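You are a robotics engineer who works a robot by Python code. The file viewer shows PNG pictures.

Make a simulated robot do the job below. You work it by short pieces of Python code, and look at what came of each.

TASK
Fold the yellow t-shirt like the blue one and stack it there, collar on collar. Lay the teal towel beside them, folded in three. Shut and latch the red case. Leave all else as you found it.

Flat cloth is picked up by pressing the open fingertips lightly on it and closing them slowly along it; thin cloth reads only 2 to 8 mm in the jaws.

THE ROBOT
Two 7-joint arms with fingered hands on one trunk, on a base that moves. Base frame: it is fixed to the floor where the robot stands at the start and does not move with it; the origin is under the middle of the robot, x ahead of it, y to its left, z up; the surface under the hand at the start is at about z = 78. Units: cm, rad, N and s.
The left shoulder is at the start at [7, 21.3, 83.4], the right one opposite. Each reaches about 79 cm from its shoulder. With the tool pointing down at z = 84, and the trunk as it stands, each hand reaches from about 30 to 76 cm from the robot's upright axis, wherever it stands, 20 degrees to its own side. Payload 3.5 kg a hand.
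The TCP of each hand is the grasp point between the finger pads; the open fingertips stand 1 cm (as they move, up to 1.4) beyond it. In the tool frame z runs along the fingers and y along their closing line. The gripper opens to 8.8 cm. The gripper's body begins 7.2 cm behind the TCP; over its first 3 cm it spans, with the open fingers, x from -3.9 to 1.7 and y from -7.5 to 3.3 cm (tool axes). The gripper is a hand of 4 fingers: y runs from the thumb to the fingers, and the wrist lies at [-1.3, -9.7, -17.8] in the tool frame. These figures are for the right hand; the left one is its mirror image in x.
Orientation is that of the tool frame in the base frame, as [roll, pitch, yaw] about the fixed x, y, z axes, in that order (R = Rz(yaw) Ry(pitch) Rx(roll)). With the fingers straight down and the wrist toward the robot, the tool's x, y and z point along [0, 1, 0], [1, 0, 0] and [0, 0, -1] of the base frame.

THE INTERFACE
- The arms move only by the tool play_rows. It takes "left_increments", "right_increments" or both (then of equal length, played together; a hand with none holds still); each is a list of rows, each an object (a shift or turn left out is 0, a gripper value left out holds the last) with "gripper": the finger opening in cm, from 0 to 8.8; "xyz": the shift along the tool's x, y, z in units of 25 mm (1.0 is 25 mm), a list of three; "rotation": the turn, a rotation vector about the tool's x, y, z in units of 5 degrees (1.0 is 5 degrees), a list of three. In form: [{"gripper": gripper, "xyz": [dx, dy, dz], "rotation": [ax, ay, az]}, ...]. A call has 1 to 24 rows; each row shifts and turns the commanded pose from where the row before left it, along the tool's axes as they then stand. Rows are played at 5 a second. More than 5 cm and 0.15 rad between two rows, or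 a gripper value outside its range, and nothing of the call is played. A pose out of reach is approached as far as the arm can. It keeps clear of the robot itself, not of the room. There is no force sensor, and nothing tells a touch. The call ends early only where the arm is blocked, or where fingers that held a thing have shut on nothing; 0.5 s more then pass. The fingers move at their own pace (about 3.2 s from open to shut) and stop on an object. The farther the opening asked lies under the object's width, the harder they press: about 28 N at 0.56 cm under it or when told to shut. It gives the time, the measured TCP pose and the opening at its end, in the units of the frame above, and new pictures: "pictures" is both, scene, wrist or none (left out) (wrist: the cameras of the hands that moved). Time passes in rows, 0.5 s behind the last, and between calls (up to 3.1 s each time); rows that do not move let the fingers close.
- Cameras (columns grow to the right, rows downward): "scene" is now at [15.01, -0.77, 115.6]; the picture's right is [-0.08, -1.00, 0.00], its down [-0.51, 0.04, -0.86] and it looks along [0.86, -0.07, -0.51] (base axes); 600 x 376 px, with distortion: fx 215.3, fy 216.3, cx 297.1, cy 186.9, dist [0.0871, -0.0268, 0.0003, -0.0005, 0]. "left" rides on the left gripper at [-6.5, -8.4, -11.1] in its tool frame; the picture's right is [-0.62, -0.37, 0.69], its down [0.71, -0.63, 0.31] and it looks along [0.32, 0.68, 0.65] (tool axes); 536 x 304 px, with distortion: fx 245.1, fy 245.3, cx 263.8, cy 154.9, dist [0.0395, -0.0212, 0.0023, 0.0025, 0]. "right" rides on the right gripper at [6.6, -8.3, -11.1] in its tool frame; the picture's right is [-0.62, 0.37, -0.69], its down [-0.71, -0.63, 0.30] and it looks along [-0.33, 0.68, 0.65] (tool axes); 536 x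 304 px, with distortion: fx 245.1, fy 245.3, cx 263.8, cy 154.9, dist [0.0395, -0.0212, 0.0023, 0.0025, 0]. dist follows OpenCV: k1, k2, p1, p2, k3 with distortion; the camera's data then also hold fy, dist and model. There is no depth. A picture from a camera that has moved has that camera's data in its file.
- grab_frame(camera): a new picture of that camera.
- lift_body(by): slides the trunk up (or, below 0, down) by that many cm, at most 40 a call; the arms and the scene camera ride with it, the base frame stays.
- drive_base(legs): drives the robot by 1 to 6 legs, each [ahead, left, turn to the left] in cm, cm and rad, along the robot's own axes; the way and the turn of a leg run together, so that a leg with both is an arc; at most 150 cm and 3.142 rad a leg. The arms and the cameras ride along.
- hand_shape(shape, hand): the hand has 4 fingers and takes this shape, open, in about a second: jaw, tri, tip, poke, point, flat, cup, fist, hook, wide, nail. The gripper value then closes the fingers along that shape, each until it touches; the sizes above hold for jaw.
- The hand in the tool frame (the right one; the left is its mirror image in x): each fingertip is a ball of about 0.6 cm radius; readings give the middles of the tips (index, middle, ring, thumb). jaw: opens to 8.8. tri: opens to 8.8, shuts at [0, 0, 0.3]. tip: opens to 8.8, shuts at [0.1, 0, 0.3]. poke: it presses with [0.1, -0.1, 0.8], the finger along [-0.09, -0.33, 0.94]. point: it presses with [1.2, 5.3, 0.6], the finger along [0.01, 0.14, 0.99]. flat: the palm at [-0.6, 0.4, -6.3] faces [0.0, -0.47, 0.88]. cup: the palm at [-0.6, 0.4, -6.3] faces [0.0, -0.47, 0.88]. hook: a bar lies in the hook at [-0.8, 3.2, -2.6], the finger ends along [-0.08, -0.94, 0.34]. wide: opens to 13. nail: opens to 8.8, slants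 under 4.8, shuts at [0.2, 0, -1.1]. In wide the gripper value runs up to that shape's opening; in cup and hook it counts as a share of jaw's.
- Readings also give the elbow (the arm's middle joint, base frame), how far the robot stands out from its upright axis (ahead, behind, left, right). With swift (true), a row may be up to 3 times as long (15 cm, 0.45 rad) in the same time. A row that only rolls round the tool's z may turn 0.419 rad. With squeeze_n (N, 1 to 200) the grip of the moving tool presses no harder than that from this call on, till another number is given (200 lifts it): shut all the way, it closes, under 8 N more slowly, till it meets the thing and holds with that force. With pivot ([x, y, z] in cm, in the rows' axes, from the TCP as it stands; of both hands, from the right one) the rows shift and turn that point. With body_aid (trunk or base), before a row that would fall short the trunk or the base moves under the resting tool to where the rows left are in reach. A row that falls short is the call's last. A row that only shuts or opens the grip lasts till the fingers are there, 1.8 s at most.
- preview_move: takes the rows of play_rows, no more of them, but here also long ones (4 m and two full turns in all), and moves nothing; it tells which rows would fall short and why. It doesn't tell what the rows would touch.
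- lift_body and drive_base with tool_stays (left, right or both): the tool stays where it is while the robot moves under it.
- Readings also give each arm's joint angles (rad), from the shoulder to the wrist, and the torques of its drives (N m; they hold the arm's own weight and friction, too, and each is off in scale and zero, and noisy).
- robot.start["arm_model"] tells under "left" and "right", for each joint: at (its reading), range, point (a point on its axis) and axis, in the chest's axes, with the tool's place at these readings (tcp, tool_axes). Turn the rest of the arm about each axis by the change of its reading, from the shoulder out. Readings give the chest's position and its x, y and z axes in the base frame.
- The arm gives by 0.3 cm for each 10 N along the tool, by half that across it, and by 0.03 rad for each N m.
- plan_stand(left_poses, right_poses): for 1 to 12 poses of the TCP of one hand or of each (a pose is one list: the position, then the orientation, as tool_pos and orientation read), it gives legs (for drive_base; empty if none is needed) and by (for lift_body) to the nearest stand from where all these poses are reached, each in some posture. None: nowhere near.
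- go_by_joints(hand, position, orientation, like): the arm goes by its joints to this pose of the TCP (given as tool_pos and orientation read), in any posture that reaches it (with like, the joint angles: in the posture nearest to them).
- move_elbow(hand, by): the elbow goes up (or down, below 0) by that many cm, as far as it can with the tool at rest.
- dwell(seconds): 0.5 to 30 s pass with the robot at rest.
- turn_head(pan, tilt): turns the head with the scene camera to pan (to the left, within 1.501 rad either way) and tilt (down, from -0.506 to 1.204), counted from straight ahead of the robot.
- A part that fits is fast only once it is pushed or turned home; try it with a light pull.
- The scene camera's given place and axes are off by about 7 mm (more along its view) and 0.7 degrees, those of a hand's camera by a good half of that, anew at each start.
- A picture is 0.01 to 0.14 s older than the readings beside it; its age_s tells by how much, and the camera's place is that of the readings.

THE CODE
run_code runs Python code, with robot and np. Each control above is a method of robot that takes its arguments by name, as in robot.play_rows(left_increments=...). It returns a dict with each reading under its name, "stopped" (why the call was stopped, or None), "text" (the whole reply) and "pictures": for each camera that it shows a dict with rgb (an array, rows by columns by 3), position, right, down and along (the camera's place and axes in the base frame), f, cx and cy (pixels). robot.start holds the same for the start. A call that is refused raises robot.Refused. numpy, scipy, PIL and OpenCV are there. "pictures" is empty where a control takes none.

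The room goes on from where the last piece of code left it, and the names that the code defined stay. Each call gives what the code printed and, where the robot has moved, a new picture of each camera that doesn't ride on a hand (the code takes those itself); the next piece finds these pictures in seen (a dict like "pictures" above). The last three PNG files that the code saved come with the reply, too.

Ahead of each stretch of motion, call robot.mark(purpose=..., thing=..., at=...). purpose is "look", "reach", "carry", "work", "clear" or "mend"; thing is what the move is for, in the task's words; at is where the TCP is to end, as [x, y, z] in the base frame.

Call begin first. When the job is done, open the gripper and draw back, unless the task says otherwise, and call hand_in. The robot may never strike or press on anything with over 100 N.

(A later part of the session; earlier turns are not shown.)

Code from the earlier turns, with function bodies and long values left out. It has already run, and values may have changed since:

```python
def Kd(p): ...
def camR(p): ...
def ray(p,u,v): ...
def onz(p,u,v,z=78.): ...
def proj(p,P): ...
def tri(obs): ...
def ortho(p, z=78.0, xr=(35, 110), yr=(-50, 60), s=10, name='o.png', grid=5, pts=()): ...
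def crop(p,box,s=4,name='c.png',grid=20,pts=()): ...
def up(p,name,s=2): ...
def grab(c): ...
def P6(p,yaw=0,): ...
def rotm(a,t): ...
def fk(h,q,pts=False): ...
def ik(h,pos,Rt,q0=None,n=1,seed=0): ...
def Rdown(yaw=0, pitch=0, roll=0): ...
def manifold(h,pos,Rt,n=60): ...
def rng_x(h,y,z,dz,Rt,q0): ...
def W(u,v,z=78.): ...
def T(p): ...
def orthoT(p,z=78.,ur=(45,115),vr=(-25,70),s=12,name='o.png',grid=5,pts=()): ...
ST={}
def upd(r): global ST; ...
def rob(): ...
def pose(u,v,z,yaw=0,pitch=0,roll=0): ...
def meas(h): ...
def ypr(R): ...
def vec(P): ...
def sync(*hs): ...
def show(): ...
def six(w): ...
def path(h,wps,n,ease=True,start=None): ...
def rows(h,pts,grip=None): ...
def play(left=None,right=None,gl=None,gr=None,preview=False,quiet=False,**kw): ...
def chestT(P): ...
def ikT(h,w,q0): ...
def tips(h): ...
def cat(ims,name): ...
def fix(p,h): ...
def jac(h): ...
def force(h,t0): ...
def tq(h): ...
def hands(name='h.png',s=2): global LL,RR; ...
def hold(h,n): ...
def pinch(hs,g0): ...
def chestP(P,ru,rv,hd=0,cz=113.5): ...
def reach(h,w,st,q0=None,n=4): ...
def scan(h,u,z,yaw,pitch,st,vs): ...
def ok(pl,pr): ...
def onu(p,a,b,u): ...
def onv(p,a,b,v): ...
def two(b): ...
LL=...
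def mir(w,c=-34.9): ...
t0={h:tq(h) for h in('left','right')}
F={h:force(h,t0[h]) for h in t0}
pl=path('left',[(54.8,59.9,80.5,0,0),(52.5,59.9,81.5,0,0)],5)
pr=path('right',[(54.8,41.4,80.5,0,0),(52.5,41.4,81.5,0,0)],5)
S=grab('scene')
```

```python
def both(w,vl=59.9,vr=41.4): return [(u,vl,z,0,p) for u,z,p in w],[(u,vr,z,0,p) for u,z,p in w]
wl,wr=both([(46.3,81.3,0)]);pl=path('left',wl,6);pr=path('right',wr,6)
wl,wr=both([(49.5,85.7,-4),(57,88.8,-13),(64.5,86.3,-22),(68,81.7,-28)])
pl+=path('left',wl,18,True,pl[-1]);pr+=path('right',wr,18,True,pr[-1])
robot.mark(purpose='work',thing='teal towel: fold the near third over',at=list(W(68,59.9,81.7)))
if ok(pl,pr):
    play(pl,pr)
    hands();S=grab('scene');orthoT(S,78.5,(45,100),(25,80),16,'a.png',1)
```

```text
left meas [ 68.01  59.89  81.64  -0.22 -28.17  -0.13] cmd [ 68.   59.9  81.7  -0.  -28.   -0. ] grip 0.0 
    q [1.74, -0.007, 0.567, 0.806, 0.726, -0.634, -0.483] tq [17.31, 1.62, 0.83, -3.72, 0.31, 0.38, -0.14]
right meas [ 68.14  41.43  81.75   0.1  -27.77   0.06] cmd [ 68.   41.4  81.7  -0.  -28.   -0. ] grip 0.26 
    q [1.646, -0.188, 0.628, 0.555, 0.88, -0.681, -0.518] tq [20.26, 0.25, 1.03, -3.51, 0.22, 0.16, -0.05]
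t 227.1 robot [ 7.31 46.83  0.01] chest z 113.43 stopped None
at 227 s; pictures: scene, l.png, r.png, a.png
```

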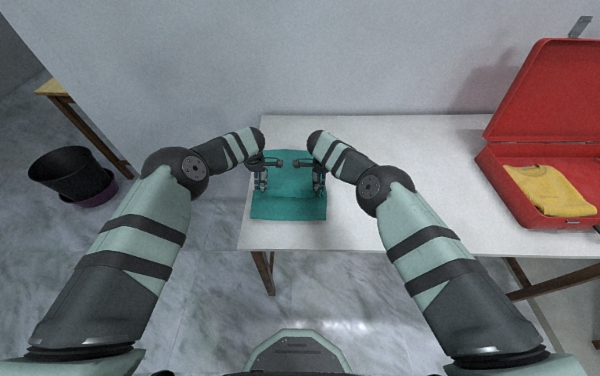

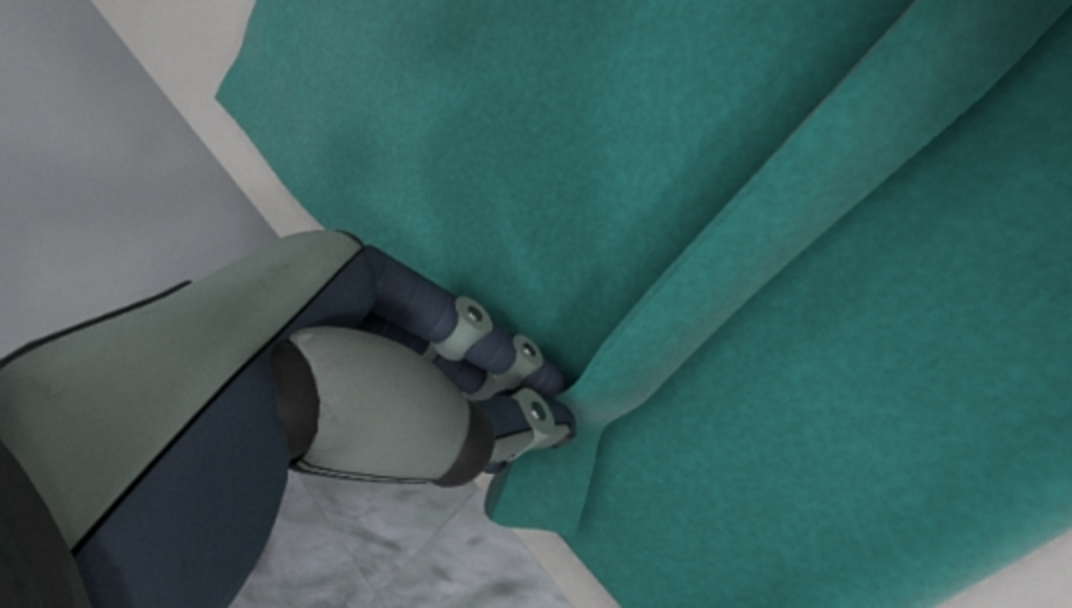

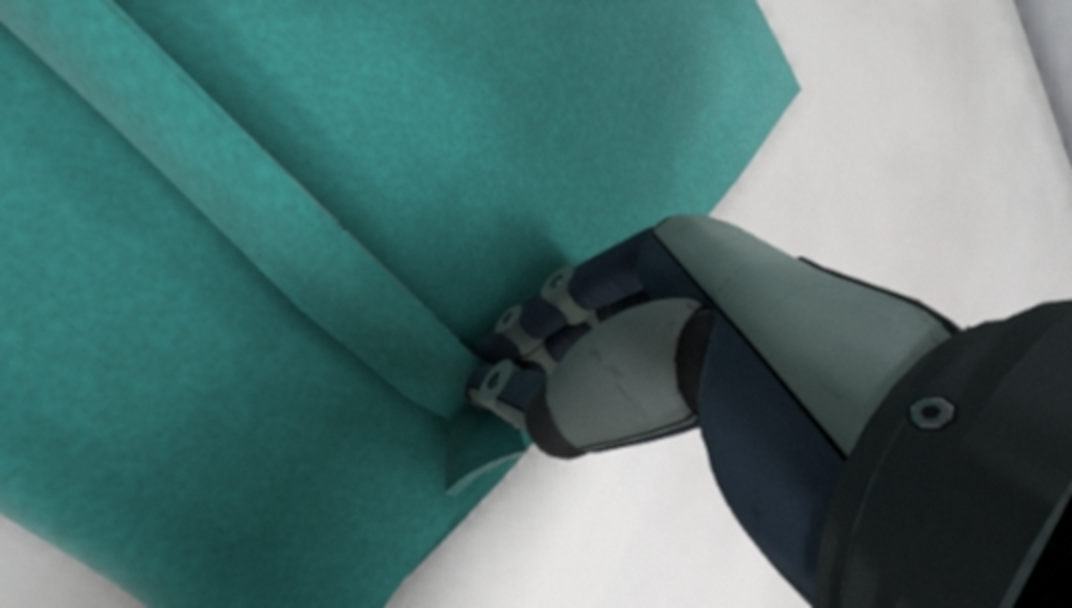

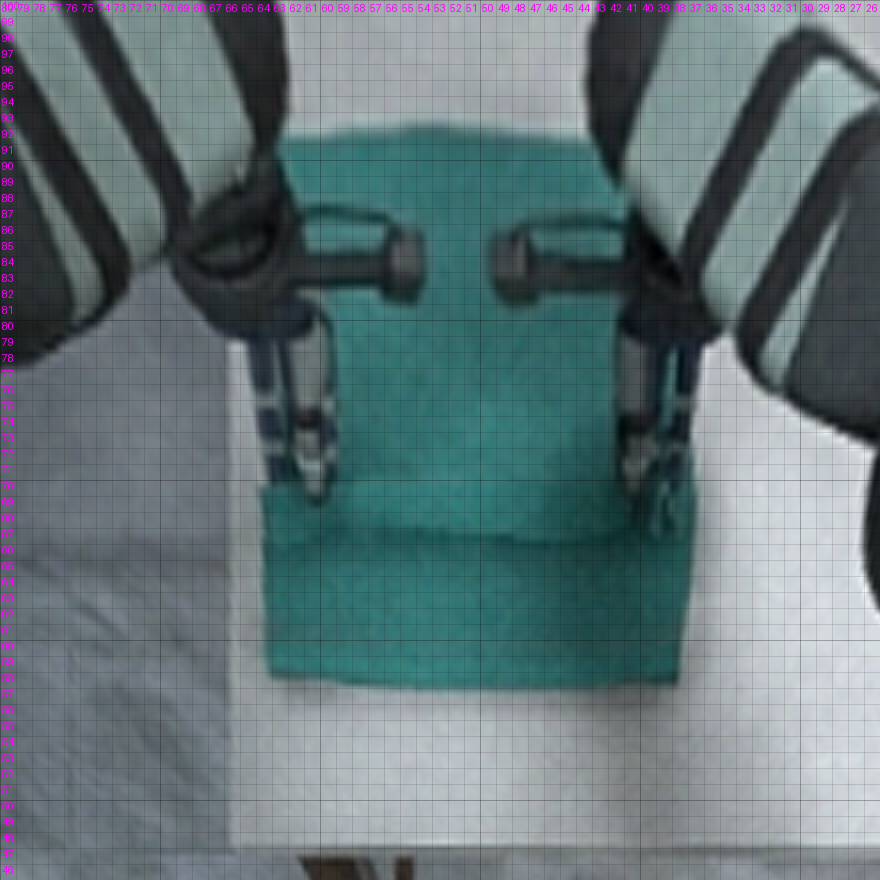

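```python
robot.mark(purpose='clear',thing='teal towel: near third',at=list(W(77,59.9,83)))
wl,wr=both([(68.2,81.4,-20),(68.3,80.9,-8),(68.8,80.4,5)]);pl=path('left',wl,9,False);pr=path('right',wr,9,False)
wl,wr=both([(72,80.3,6),(76,80.3,6),(77.3,83,3)]);pl+=path('left',wl,11,False,pl[-1]);pr+=path('right',wr,11,False,pr[-1])
if ok(pl,pr):
    play(pl,pr,5.4,5.4)
    hands();S=grab('scene');orthoT(S,78.5,(45,100),(25,80),16,'a.png',1)
```

```text
left meas [77.44 59.97 83.01 -0.05  2.96  0.17] cmd [77.3 59.9 83.   0.   3.  -0. ] grip 5.28 
    q [1.738, 0.094, 0.658, 0.948, 0.506, -0.003, -0.457] tq [16.71, -0.16, 2.29, -3.58, -0.49, 0.41, -0.09]
right meas [77.43 41.32 83.01 -0.1   2.9  -0.  ] cmd [77.3 41.4 83.   0.   3.  -0. ] grip 5.36 
    q [1.663, -0.047, 0.792, 0.789, 0.654, 0.014, -0.476] tq [20.58, -0.94, 2.61, -3.11, -0.47, 0.27, 0.05]
t 232.1 robot [ 7.31 46.83  0.01] chest z 113.44 stopped None
at 232 s; pictures: scene, l.png, r.png, a.png
```

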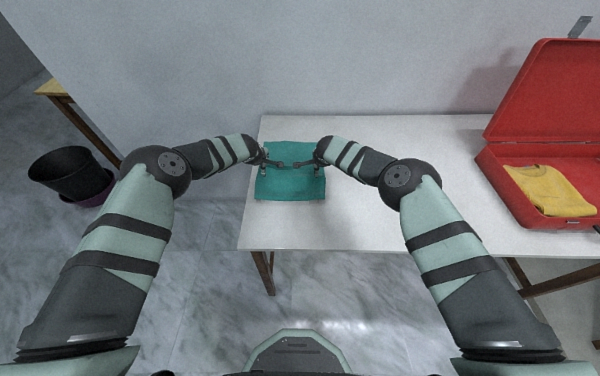

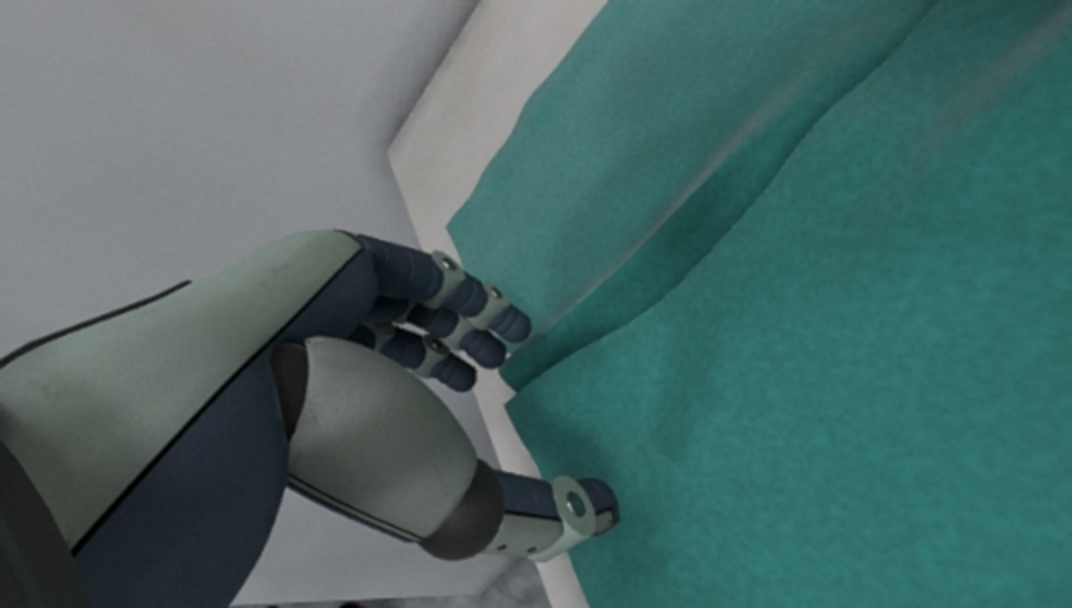

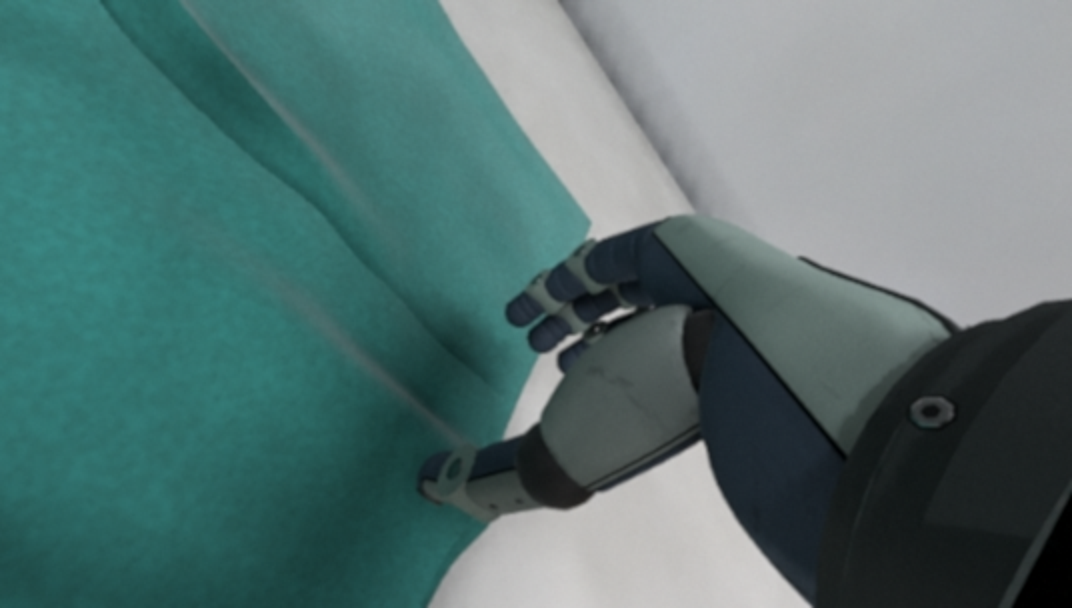

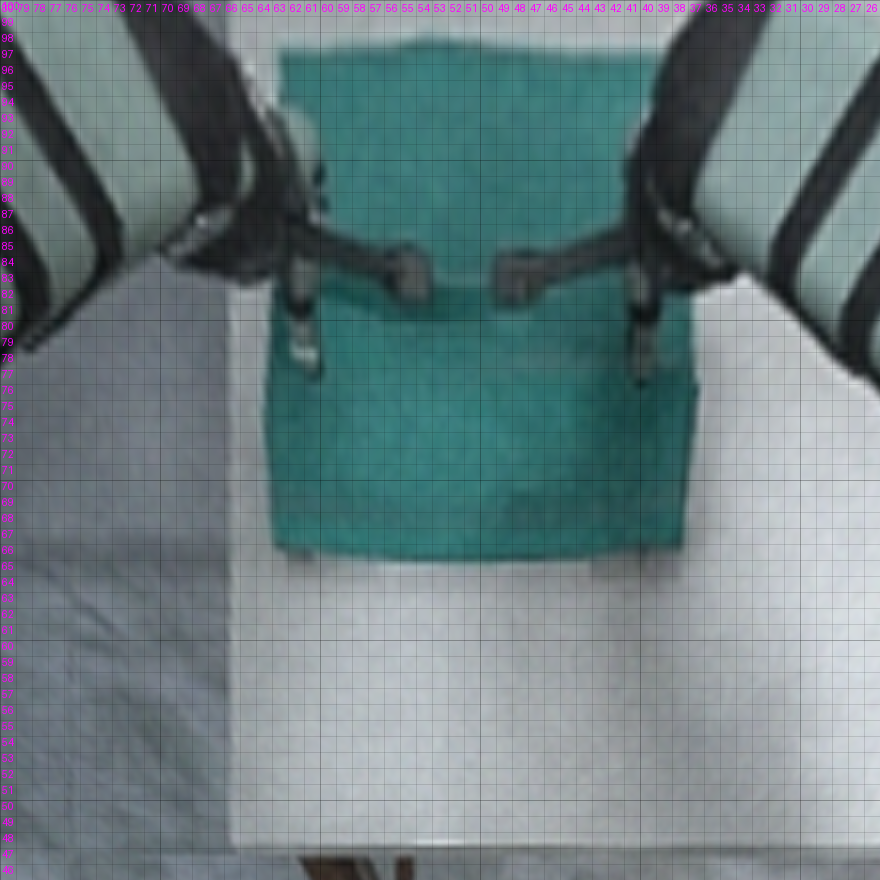

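```python
for st in[(26,44),(26.5,43.5)]:
    print(st,reach('right',(94.9,41,79.2,0,0.5),st)[1:],reach('left',(94.9,59.3,79.2,0,1.5),st)[1:],reach('right',(94.9,41,79.2,0,0.5),st)[0])
robot.mark(purpose='reach',thing='teal towel: far edge',at=list(W(94.7,59.3,79.2)))
r=upd(robot.drive_base(legs=[[18.9,-3.0,0]]));sync();show()
hands();S=grab('scene')
A=orthoT(LL,78.5,(78,102),(44,68),25,None,1,[T(t) for t in tips('left')]);B=orthoT(RR,78.5,(78,102),(32,56),25,None,1,[T(t) for t in tips('right')])
cat([A,B],'c.png');orthoT(S,78.5,(50,105),(25,80),16,'a.png',1)
```

```text
(26, 44) (np.float64(0.0004351053799740656), np.float64(0.2094489363434187)) (np.float64(2.2824628375034865e-06), np.float64(0.5466503999095442)) [ 1.49 -0.19  0.81  0.49  0.68 -0.06 -0.57]
(26.5, 43.5) (np.float64(0.00041034693003533354), np.float64(0.22350434906616307)) (np.float64(4.020941239848039e-06), np.float64(0.5703598236327184)) [ 1.5  -0.18  0.85  0.54  0.7  -0.02 -0.57]
left meas [96.37 57.2  83.   -0.05  2.96  0.17] cmd [96.37 57.2  83.   -0.05  2.96  0.17] grip 5.28 
    q [1.738, 0.094, 0.658, 0.951, 0.506, -0.003, -0.457] tq [17.5, 0.66, 2.46, -3.27, -0.41, 0.53, -0.05]
right meas [96.36 38.64 82.97  0.01  2.9   0.  ] cmd [96.36 38.64 82.97  0.01  2.9   0.  ] grip 5.36 
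    q [1.662, -0.049, 0.791, 0.785, 0.653, 0.014, -0.476] tq [21.75, 0.03, 2.98, -2.78, -0.42, 0.35, 0.09]
t 234.6 robot [26.13 43.95  0.01] chest z 113.41 stopped None
at 235 s; pictures: scene, r.png, c.png, a.png
```

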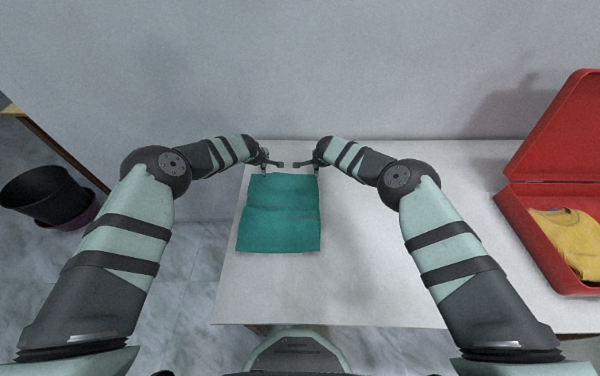

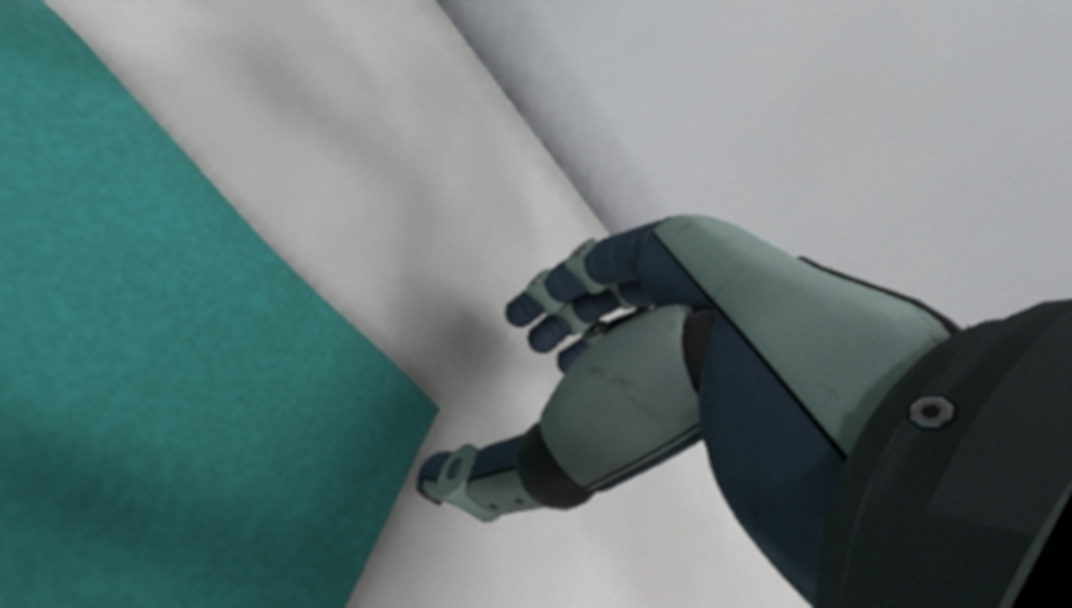

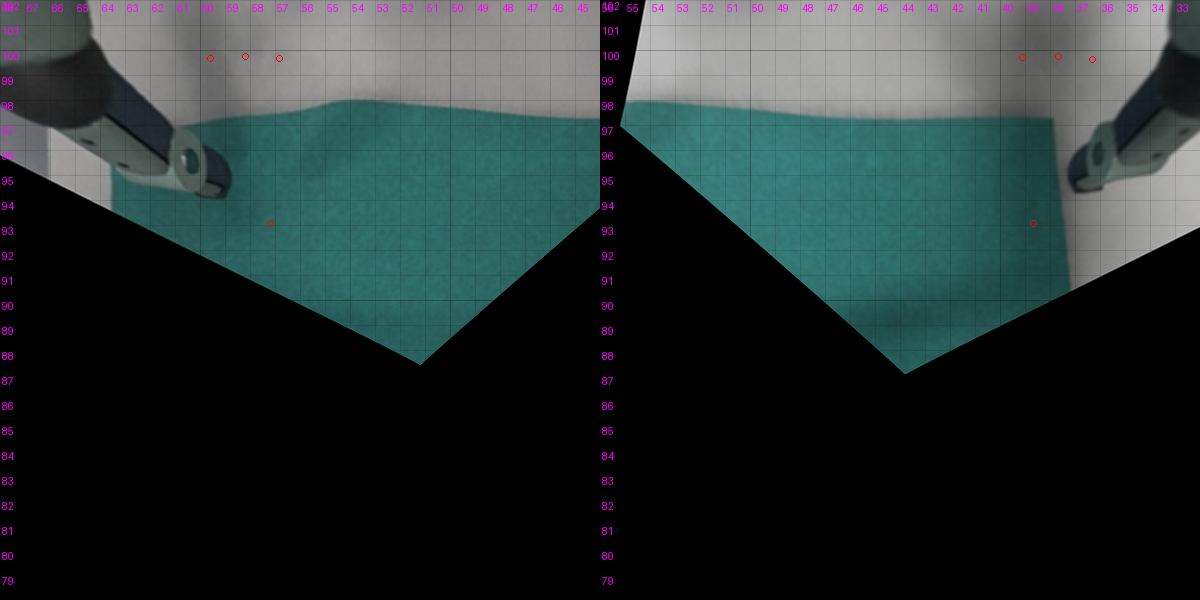

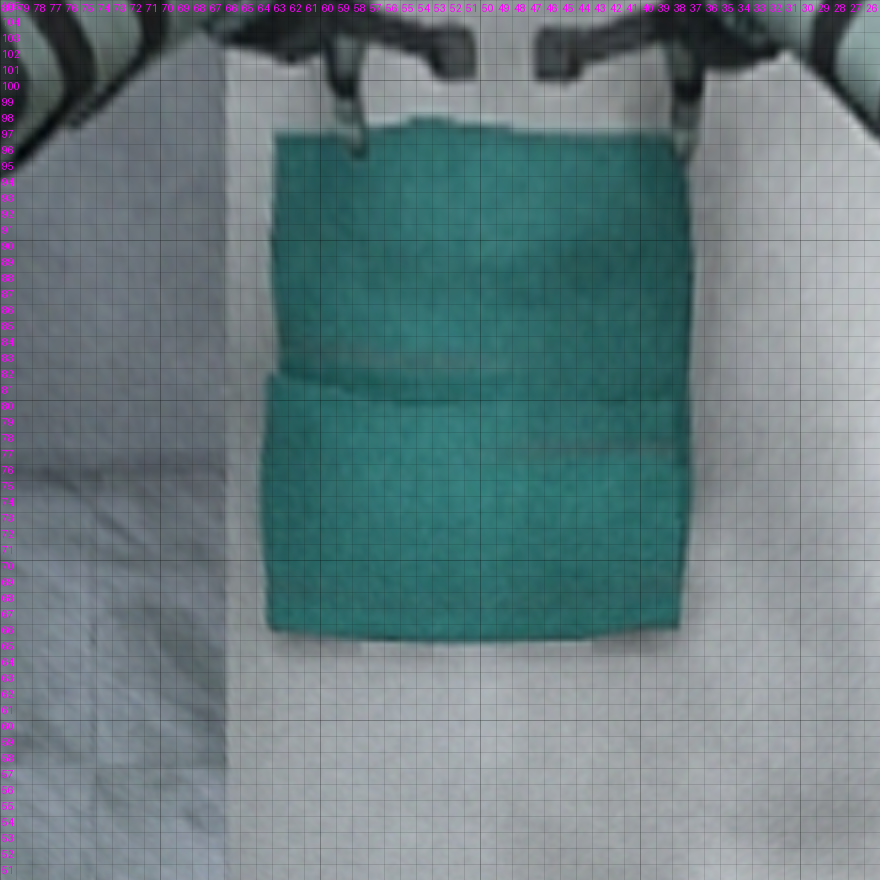

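```python
t0={h:tq(h) for h in('left','right')}
pl=path('left',[(94.9,59.2,81,0,1.5),(94.7,59.4,79.15,0,1.5)],9);pr=path('right',[(94.9,41,81,0,1),(94.8,41.2,79.1,0,0.5)],9)
if ok(pl,pr):
    play(pl,pr,3.4,3.4)
    print({h:force(h,t0[h]) for h in t0})
    if all(79.25<vec(meas(h))[2]<79.9 for h in t0): pinch(['left','right'],3.4)
    hands();S=grab('scene');orthoT(S,78.5,(50,105),(25,80),16,'a.png',1)
```

```text
left meas [94.68 59.41 79.55 -0.1   1.52  0.  ] cmd [94.7  59.4  79.15 -0.    1.5   0.  ] grip 3.43 
    q [1.691, 0.147, 0.63, 0.991, 0.449, 0.03, -0.468] tq [12.94, -0.35, 1.49, -2.06, 0.13, -0.06, -0.16]
right meas [94.9  41.26 79.58 -0.1   0.61 -0.  ] cmd [94.8 41.2 79.1 -0.   0.5  0. ] grip 3.51 
    q [1.56, -0.152, 0.763, 0.639, 0.663, -0.035, -0.466] tq [14.98, -1.25, 1.56, -2.04, 0.03, -0.16, -0.04]
t 236.8 robot [26.14 43.95  0.01] chest z 113.44 stopped None
{'left': array([-3.04,  1.25,  9.09]), 'right': array([-7.61, -2.69, 14.8 ])}
left meas [94.71 59.41 79.41 -0.1   1.52  0.  ] cmd [94.7  59.4  79.15 -0.    1.5   0.  ] grip 0.75 
    q [1.691, 0.148, 0.63, 0.993, 0.447, 0.033, -0.468] tq [14.51, 0.41, 1.8, -1.88, -0.14, 0.1, -0.1]
right meas [94.9  41.29 79.4  -0.1   0.72 -0.  ] cmd [94.8 41.2 79.1 -0.   0.5  0. ] grip 0.99 
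    q [1.56, -0.15, 0.763, 0.648, 0.66, -0.026, -0.464] tq [17.11, -1.01, 2.02, -1.93, 0.08, -0.07, 0.0]
t 240.0 robot [26.14 43.94  0.01] chest z 113.43 stopped None
at 240 s; pictures: scene, l.png, r.png, a.png
```

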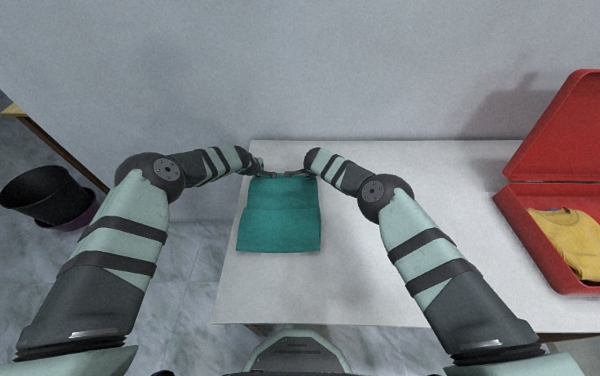

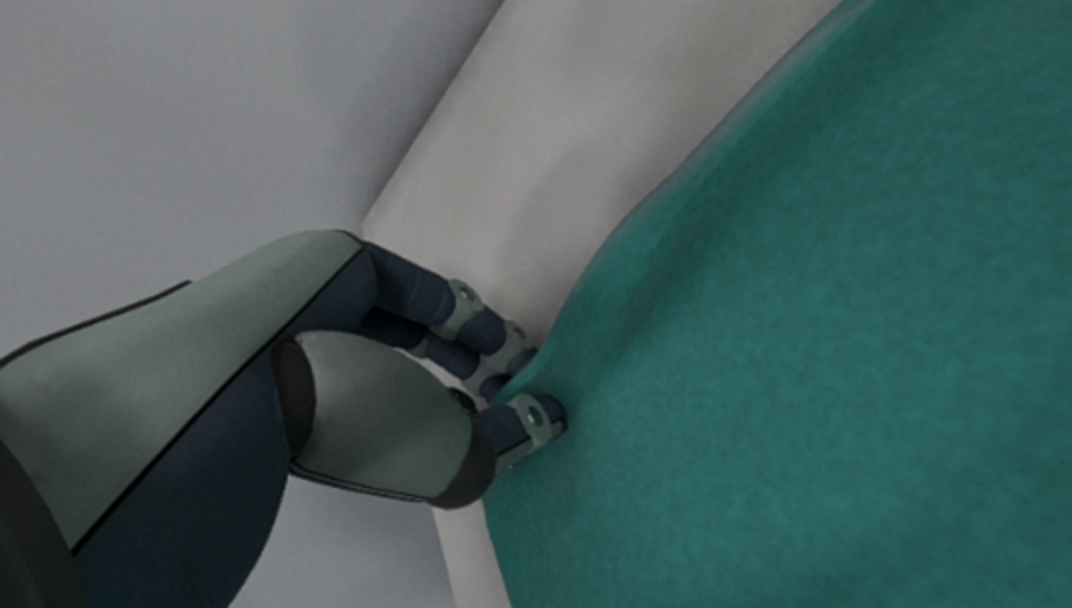

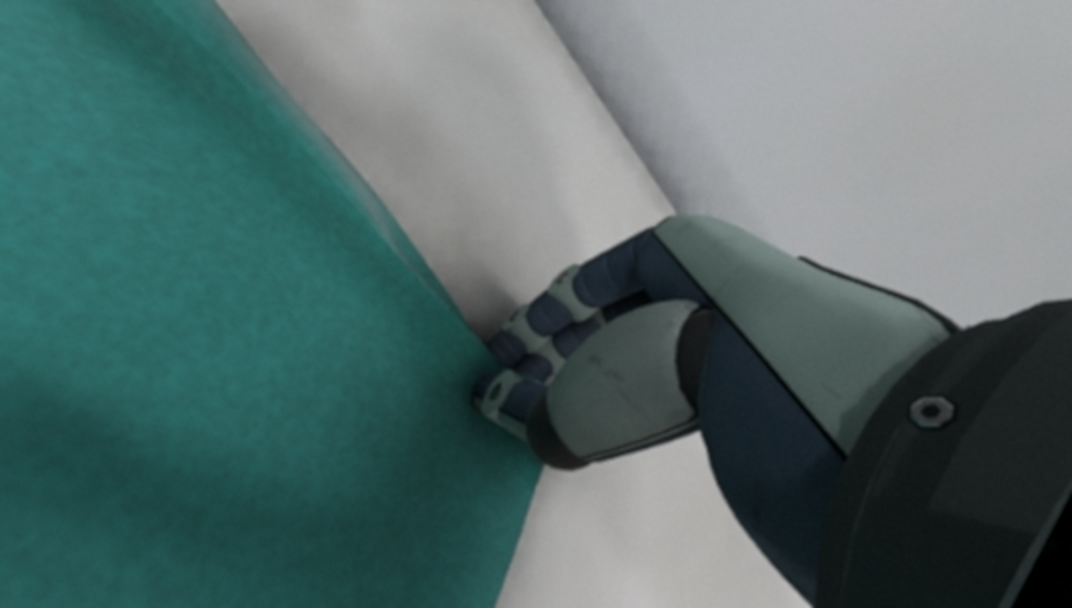

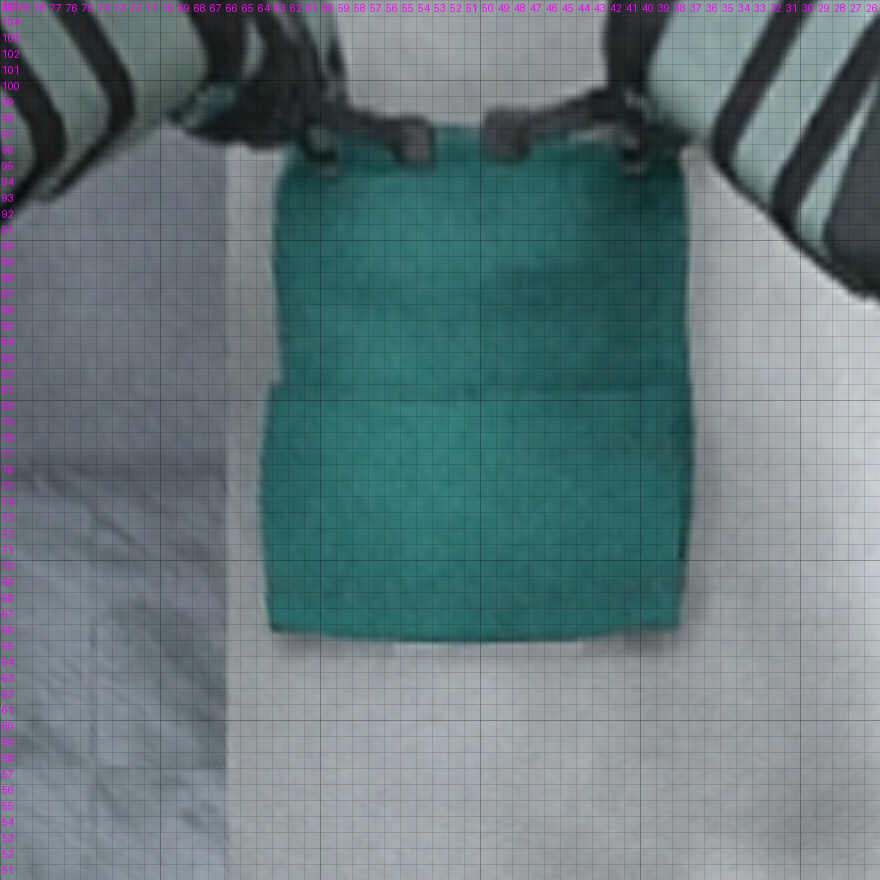

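```python
robot.mark(purpose='work',thing='teal towel: fold the far third over',at=list(W(73.2,59.6,81.8)))
wl,wr=both([(93.9,82,2),(90.8,86,6),(83.7,89,12),(76.5,86.2,18),(73.2,81.8,22)],59.6,41.3)
pl=path('left',wl,18);pr=path('right',wr,18)
if ok(pl,pr):
    play(pl,pr)
    hands();S=grab('scene');orthoT(S,78.7,(50,105),(25,80),16,'a.png',1)
```

```text
left meas [73.21 59.6  81.8  -0.09 21.98 -0.19] cmd [73.2 59.6 81.8 -0.  22.  -0. ] grip 0.13 
    q [1.84, 0.38, 0.623, 2.22, 0.782, 1.278, 0.068] tq [11.36, -0.77, 3.29, 0.5, 0.03, 0.59, -0.08]
right meas [73.2  41.38 81.82  0.12 21.92 -0.12] cmd [73.2 41.3 81.8 -0.  22.  -0. ] grip 0.23 
    q [1.847, -0.323, 0.672, 1.993, 1.375, 0.873, 0.998] tq [14.05, 1.05, 2.43, -0.56, 0.82, 0.25, 0.11]
t 245.0 robot [26.14 43.95  0.01] chest z 113.41 stopped None
at 245 s; pictures: scene, l.png, r.png, a.png
```

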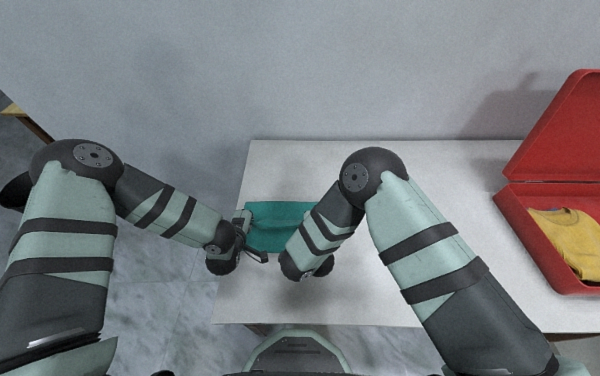

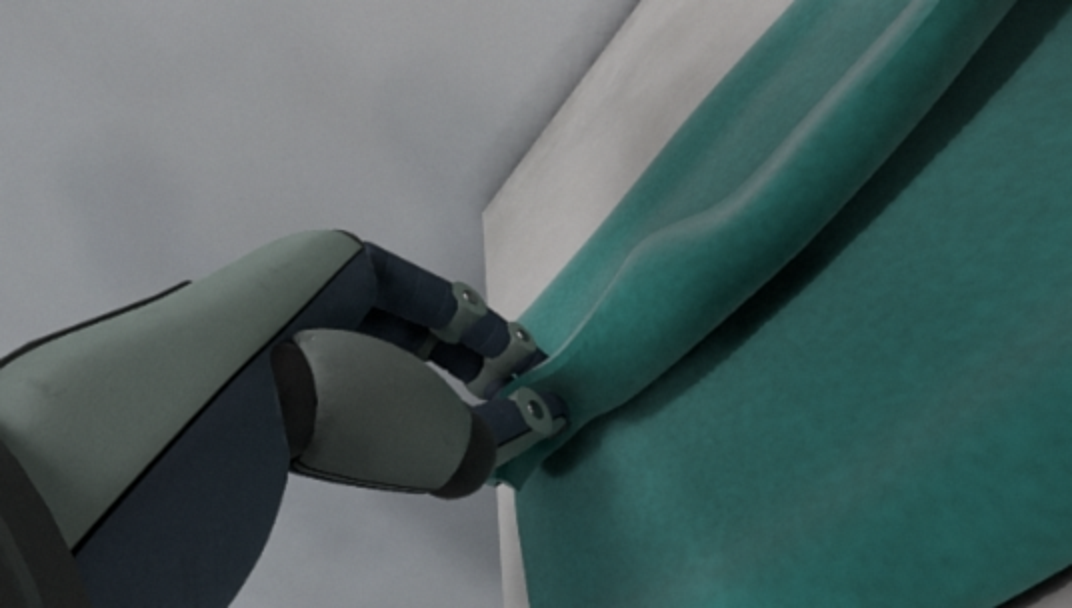

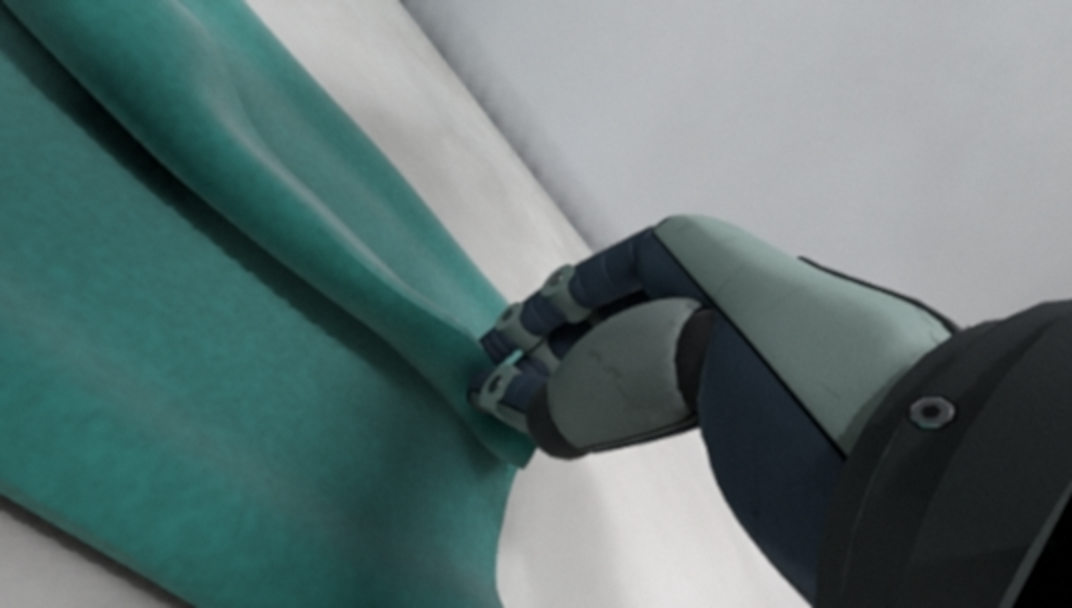

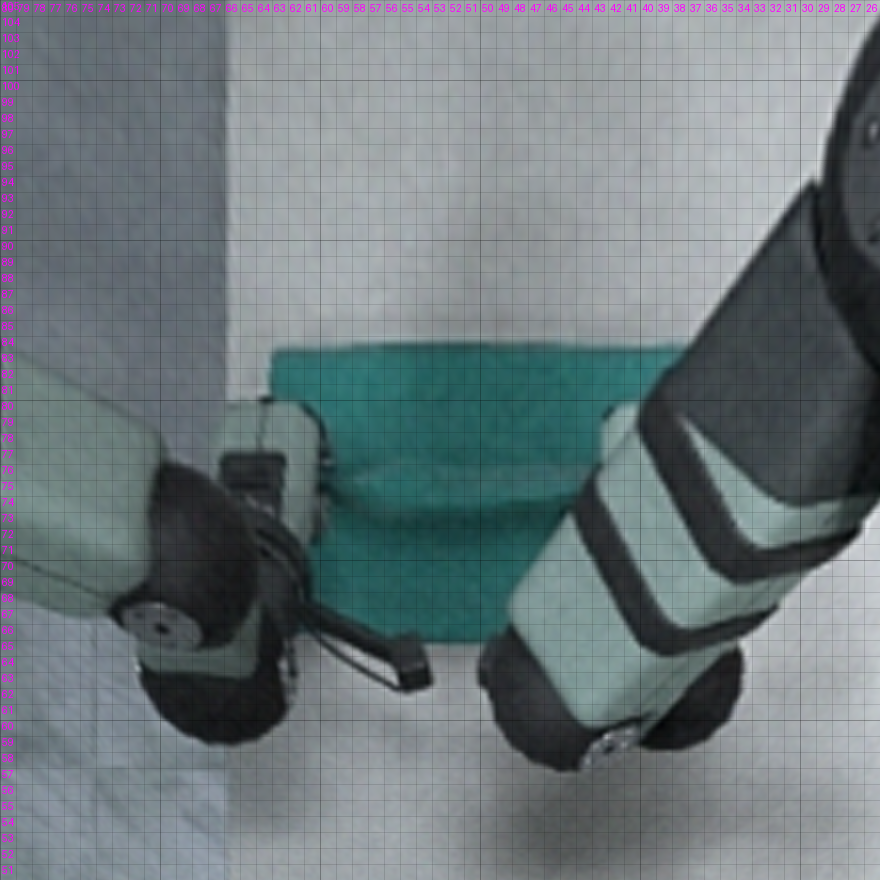

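```python
wl,wr=both([(72.4,81.5,22)],59.6,41.3)
pl=path('left',wl,2,False);pr=path('right',wr,2,False)
wl,wr=both([(72.2,81.5,12),(71.8,81.4,0)],59.6,41.3);pl+=path('left',wl,7,False,pl[-1]);pr+=path('right',wr,7,False,pr[-1])
wl,wr=both([(70,81.3,-5),(66.8,81.4,-6),(66.8,84,0)],59.6,41.3);pl+=path('left',wl,10,False,pl[-1]);pr+=path('right',wr,10,False,pr[-1])
g=[0,0]+[4.4]*17
robot.mark(purpose='clear',thing='teal towel: far third',at=list(W(66.8,59.6,84)))
if ok(pl,pr):
    play(pl,pr,g,g)
    hands();S=grab('scene');orthoT(S,78.9,(50,105),(25,80),16,'a.png',1)
```

```text
left meas [66.78 59.49 83.98  0.01  0.09 -0.29] cmd [66.8 59.6 84.   0.  -0.   0. ] grip 4.42 
    q [2.08, 0.394, 0.682, 2.389, 0.897, 0.742, 0.208] tq [10.71, -0.73, 2.87, 0.24, 0.13, 0.43, -0.06]
right meas [66.76 41.32 84.06  0.01 -0.03  0.11] cmd [66.8 41.3 84.   0.  -0.   0. ] grip 4.37 
    q [2.059, -0.099, 0.876, 2.196, 1.086, 0.511, 0.663] tq [13.45, 1.09, 3.28, -0.84, 0.5, 0.23, 0.09]
t 249.4 robot [26.14 43.95  0.01] chest z 113.39 stopped None
at 249 s; pictures: scene, l.png, r.png, a.png
```

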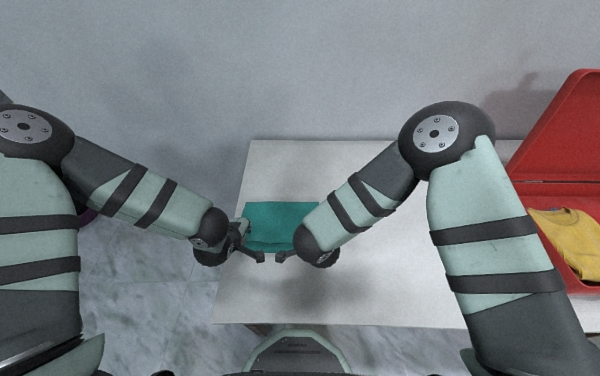

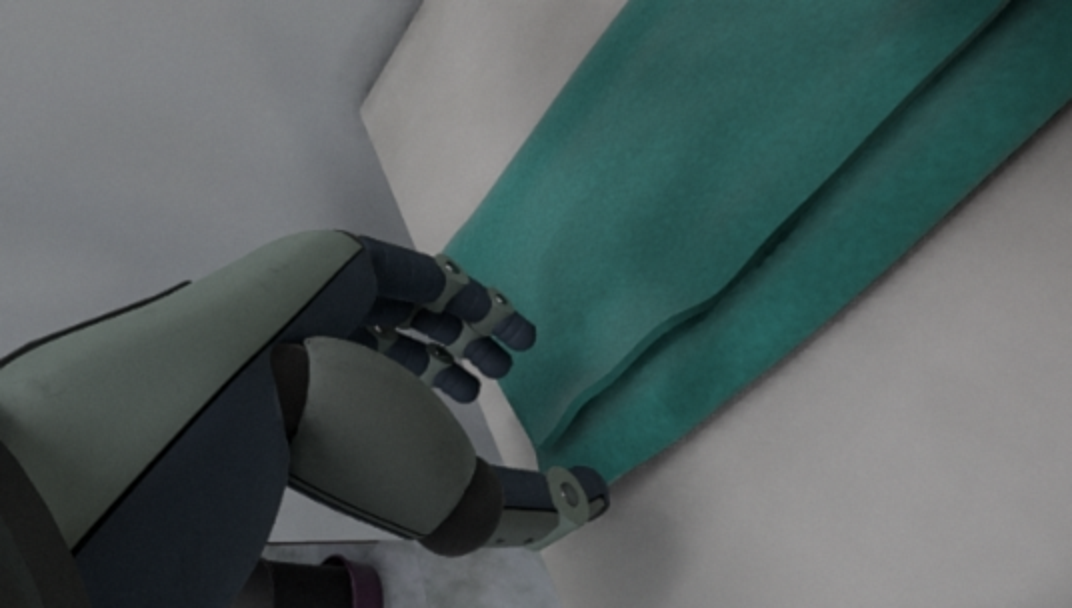

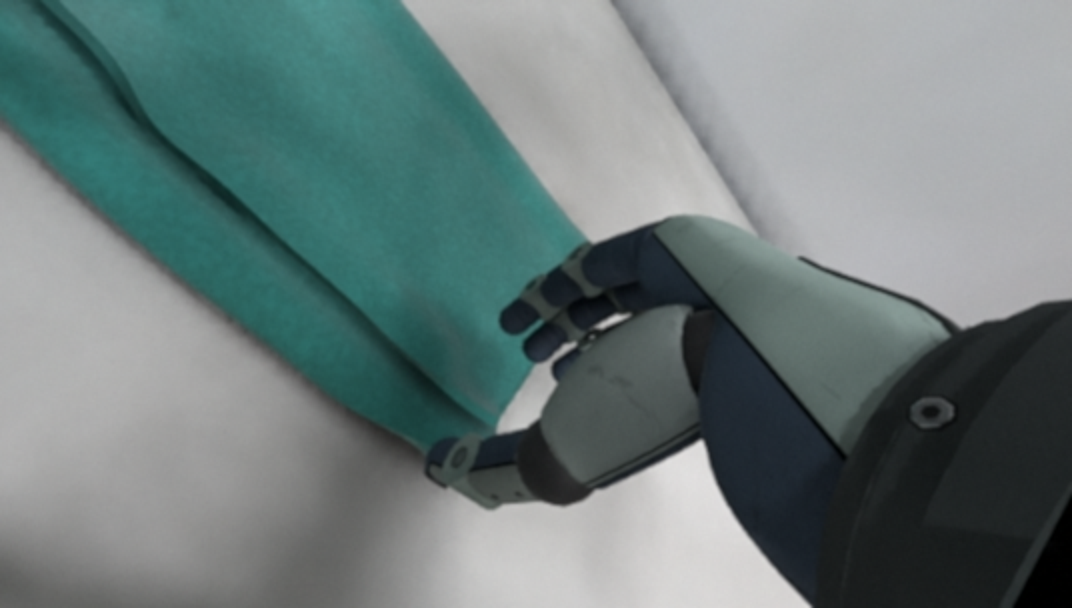

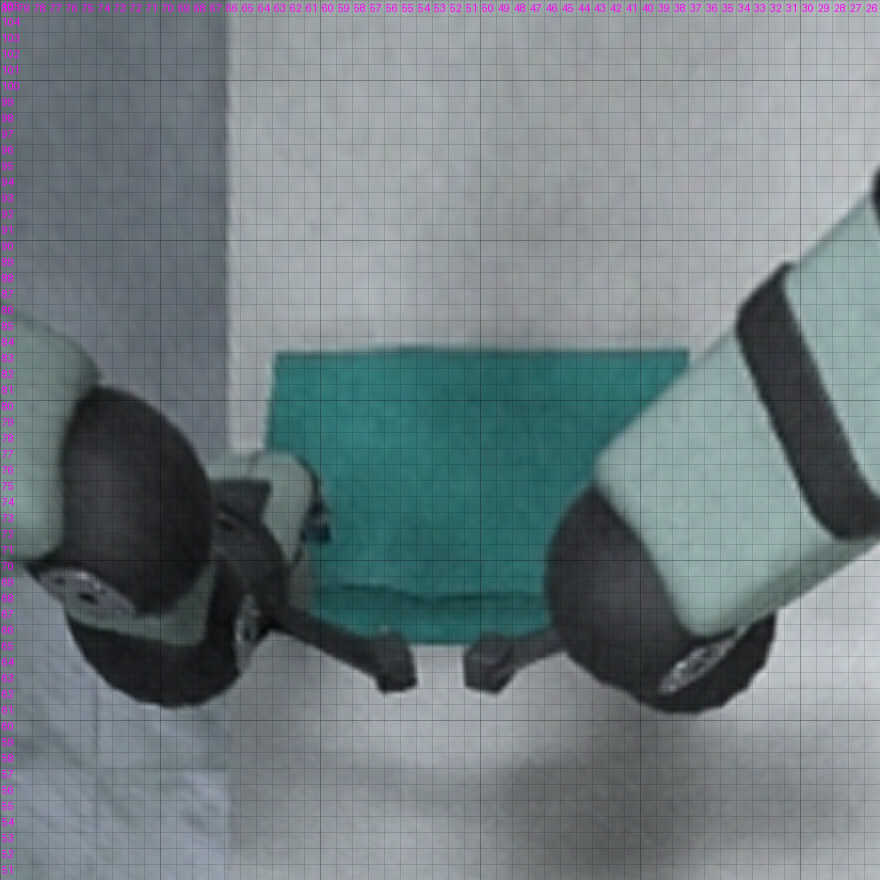

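```python
A=orthoT(LL,79,(58,86),(42,68),22,None,1,[T(t) for t in tips('left')]);B=orthoT(RR,79,(58,86),(32,58),22,None,1,[T(t) for t in tips('right')])
cat([A,B],'c.png')
res=[]
for hd in(-20,-30,-40):
  for ru in(16,22):
    for rv in(-20,-28,-36,-44):
        mm=[]
        for h,u in(('left',82.2),('right',63.9)):
            q=np.array([1.9,0.4,0.8,1.6,0.5,0,-0.5 if h=='left' else 0.8])
            for v,z,p in((-65,103,0),(-66,93,0),(-50.5,80.5,5),(-48,84,-15)):
                q,e,m=reach(h,(u,v,z,-90,p),(ru,rv,hd),q,1);mm.append(m if e<0.15 else -e)
        res.append((round(min(mm),2),hd,ru,rv,np.round(mm,2)))
res.sort(key=lambda a:-a[0])
for a in res[:8]: print(a)
```

```text
(np.float64(-4.07), -30, 22, -28, array([-2.33, -2.64,  0.65,  0.48,  0.19,  0.2 , -4.07,  0.08]))
(np.float64(-4.29), -40, 22, -20, array([-3.9 , -4.29,  0.69,  0.53,  0.03,  0.06, -3.7 ,  0.03]))
(np.float64(-4.76), -20, 22, -36, array([-1.23, -1.45,  0.6 ,  0.43,  0.1 ,  0.2 , -4.76,  0.09]))
(np.float64(-5.95), -20, 22, -28, array([-5.57, -5.95,  0.37,  0.22,  0.16,  0.26, -0.28,  0.19]))
(np.float64(-6.39), -20, 16, -36, array([-5.23, -5.48, -0.45, -0.56,  0.08,  0.12, -6.39, -1.11]))
(np.float64(-6.39), -30, 16, -28, array([-6.05, -6.39,  0.16, -0.55, -0.49,  0.06, -6.16, -1.87]))
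(np.float64(-7.62), -30, 22, -20, array([-7.15, -7.62,  0.39, -0.39,  0.29,  0.32,  0.03,  0.15]))
(np.float64(-7.63), -40, 22, -28, array([ 0.49,  0.46,  0.93,  0.74, -0.5 ,  0.03, -7.63, -2.72]))
at 249 s; pictures: c.png
```

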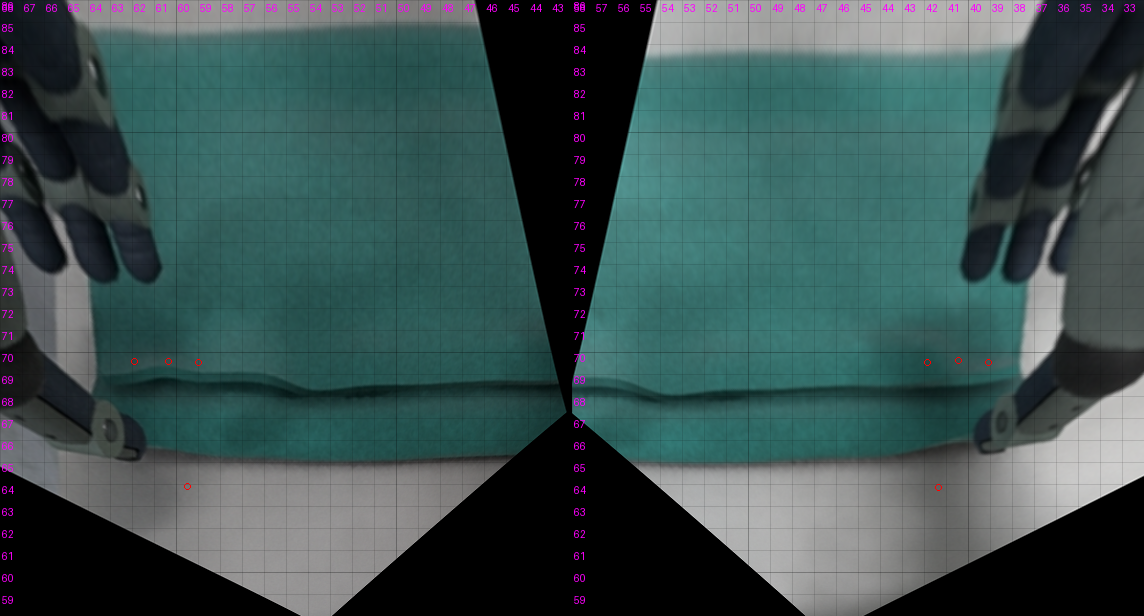

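```python
import time
def evalst(st,toeR,toeL,uL=81.7,uR=64.4,rollR=0):
    mm=[];qs=[]
    for h,u,yw,ro in(('left',uL,-90+toeL,0),('right',uR,-90+toeR,rollR)):
        q=np.array([1.9,0.4,0.8,1.6,0.5,0,-0.5]) if h=='left' else np.array([2.0,0.1,0.6,1.9,0.9,0.3,1.2])
        for v,z,p in((-63.5,101,0),(-64.5,93,0),(-50.5,80.3,3),(-49,84,-8)):
            q,e,m=reach(h,(u,v,z,yw,p,ro),st,q,1);mm.append(m if e<0.15 else -e);qs.append(q)
    return np.array(mm),qs
t=time.time();res=[]
for toeR in(0,20):
  for hd in(-30,-42):
    for ru,rv in((24,-22),(24,-28),(24,-34),(20,-26)):
        mm,_=evalst((ru,rv,hd),toeR,0);res.append((round(mm.min(),2),toeR,hd,ru,rv,mm.round(2)))
res.sort(key=lambda a:-a[0])
for a in res[:10]: print(a)
print(time.time()-t)
```

```text
(np.float64(-0.25), 20, -30, 24, -28, array([ 0.25, -0.25,  0.63,  0.55,  0.34,  0.33, -0.16,  0.09]))
(np.float64(-0.36), 20, -42, 24, -22, array([ 0.41,  0.16,  0.77,  0.69,  0.23,  0.22, -0.36,  0.03]))
(np.float64(-2.92), 0, -30, 24, -28, array([ 0.25, -0.25,  0.63,  0.55,  0.2 ,  0.22, -2.92,  0.03]))
(np.float64(-3.5), 20, -42, 20, -26, array([ 0.43,  0.23,  0.9 ,  0.81,  0.05,  0.05, -3.5 , -2.44]))
(np.float64(-3.68), 20, -30, 24, -34, array([ 0.51,  0.48,  0.85,  0.76,  0.25,  0.22, -3.68, -0.76]))
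(np.float64(-3.7), 20, -42, 24, -28, array([ 0.66,  0.64,  1.02,  0.92,  0.14,  0.12, -3.7 , -1.71]))
(np.float64(-3.85), 0, -30, 20, -26, array([-3.36, -3.85,  0.56,  0.49,  0.1 ,  0.12, -3.22, -0.49]))
(np.float64(-3.85), 20, -30, 20, -26, array([-3.36, -3.85,  0.56,  0.49,  0.27,  0.27,  0.03,  0.09]))
(np.float64(-3.96), 0, -30, 24, -22, array([-3.41, -3.96,  0.47,  0.4 ,  0.28,  0.31,  0.03,  0.11]))
(np.float64(-3.96), 20, -30, 24, -22, array([-3.41, -3.96,  0.47,  0.4 ,  0.43,  0.42,  0.05,  0.19]))
4.903383493423462
at 249 s; pictures: none, as the robot has not moved
```

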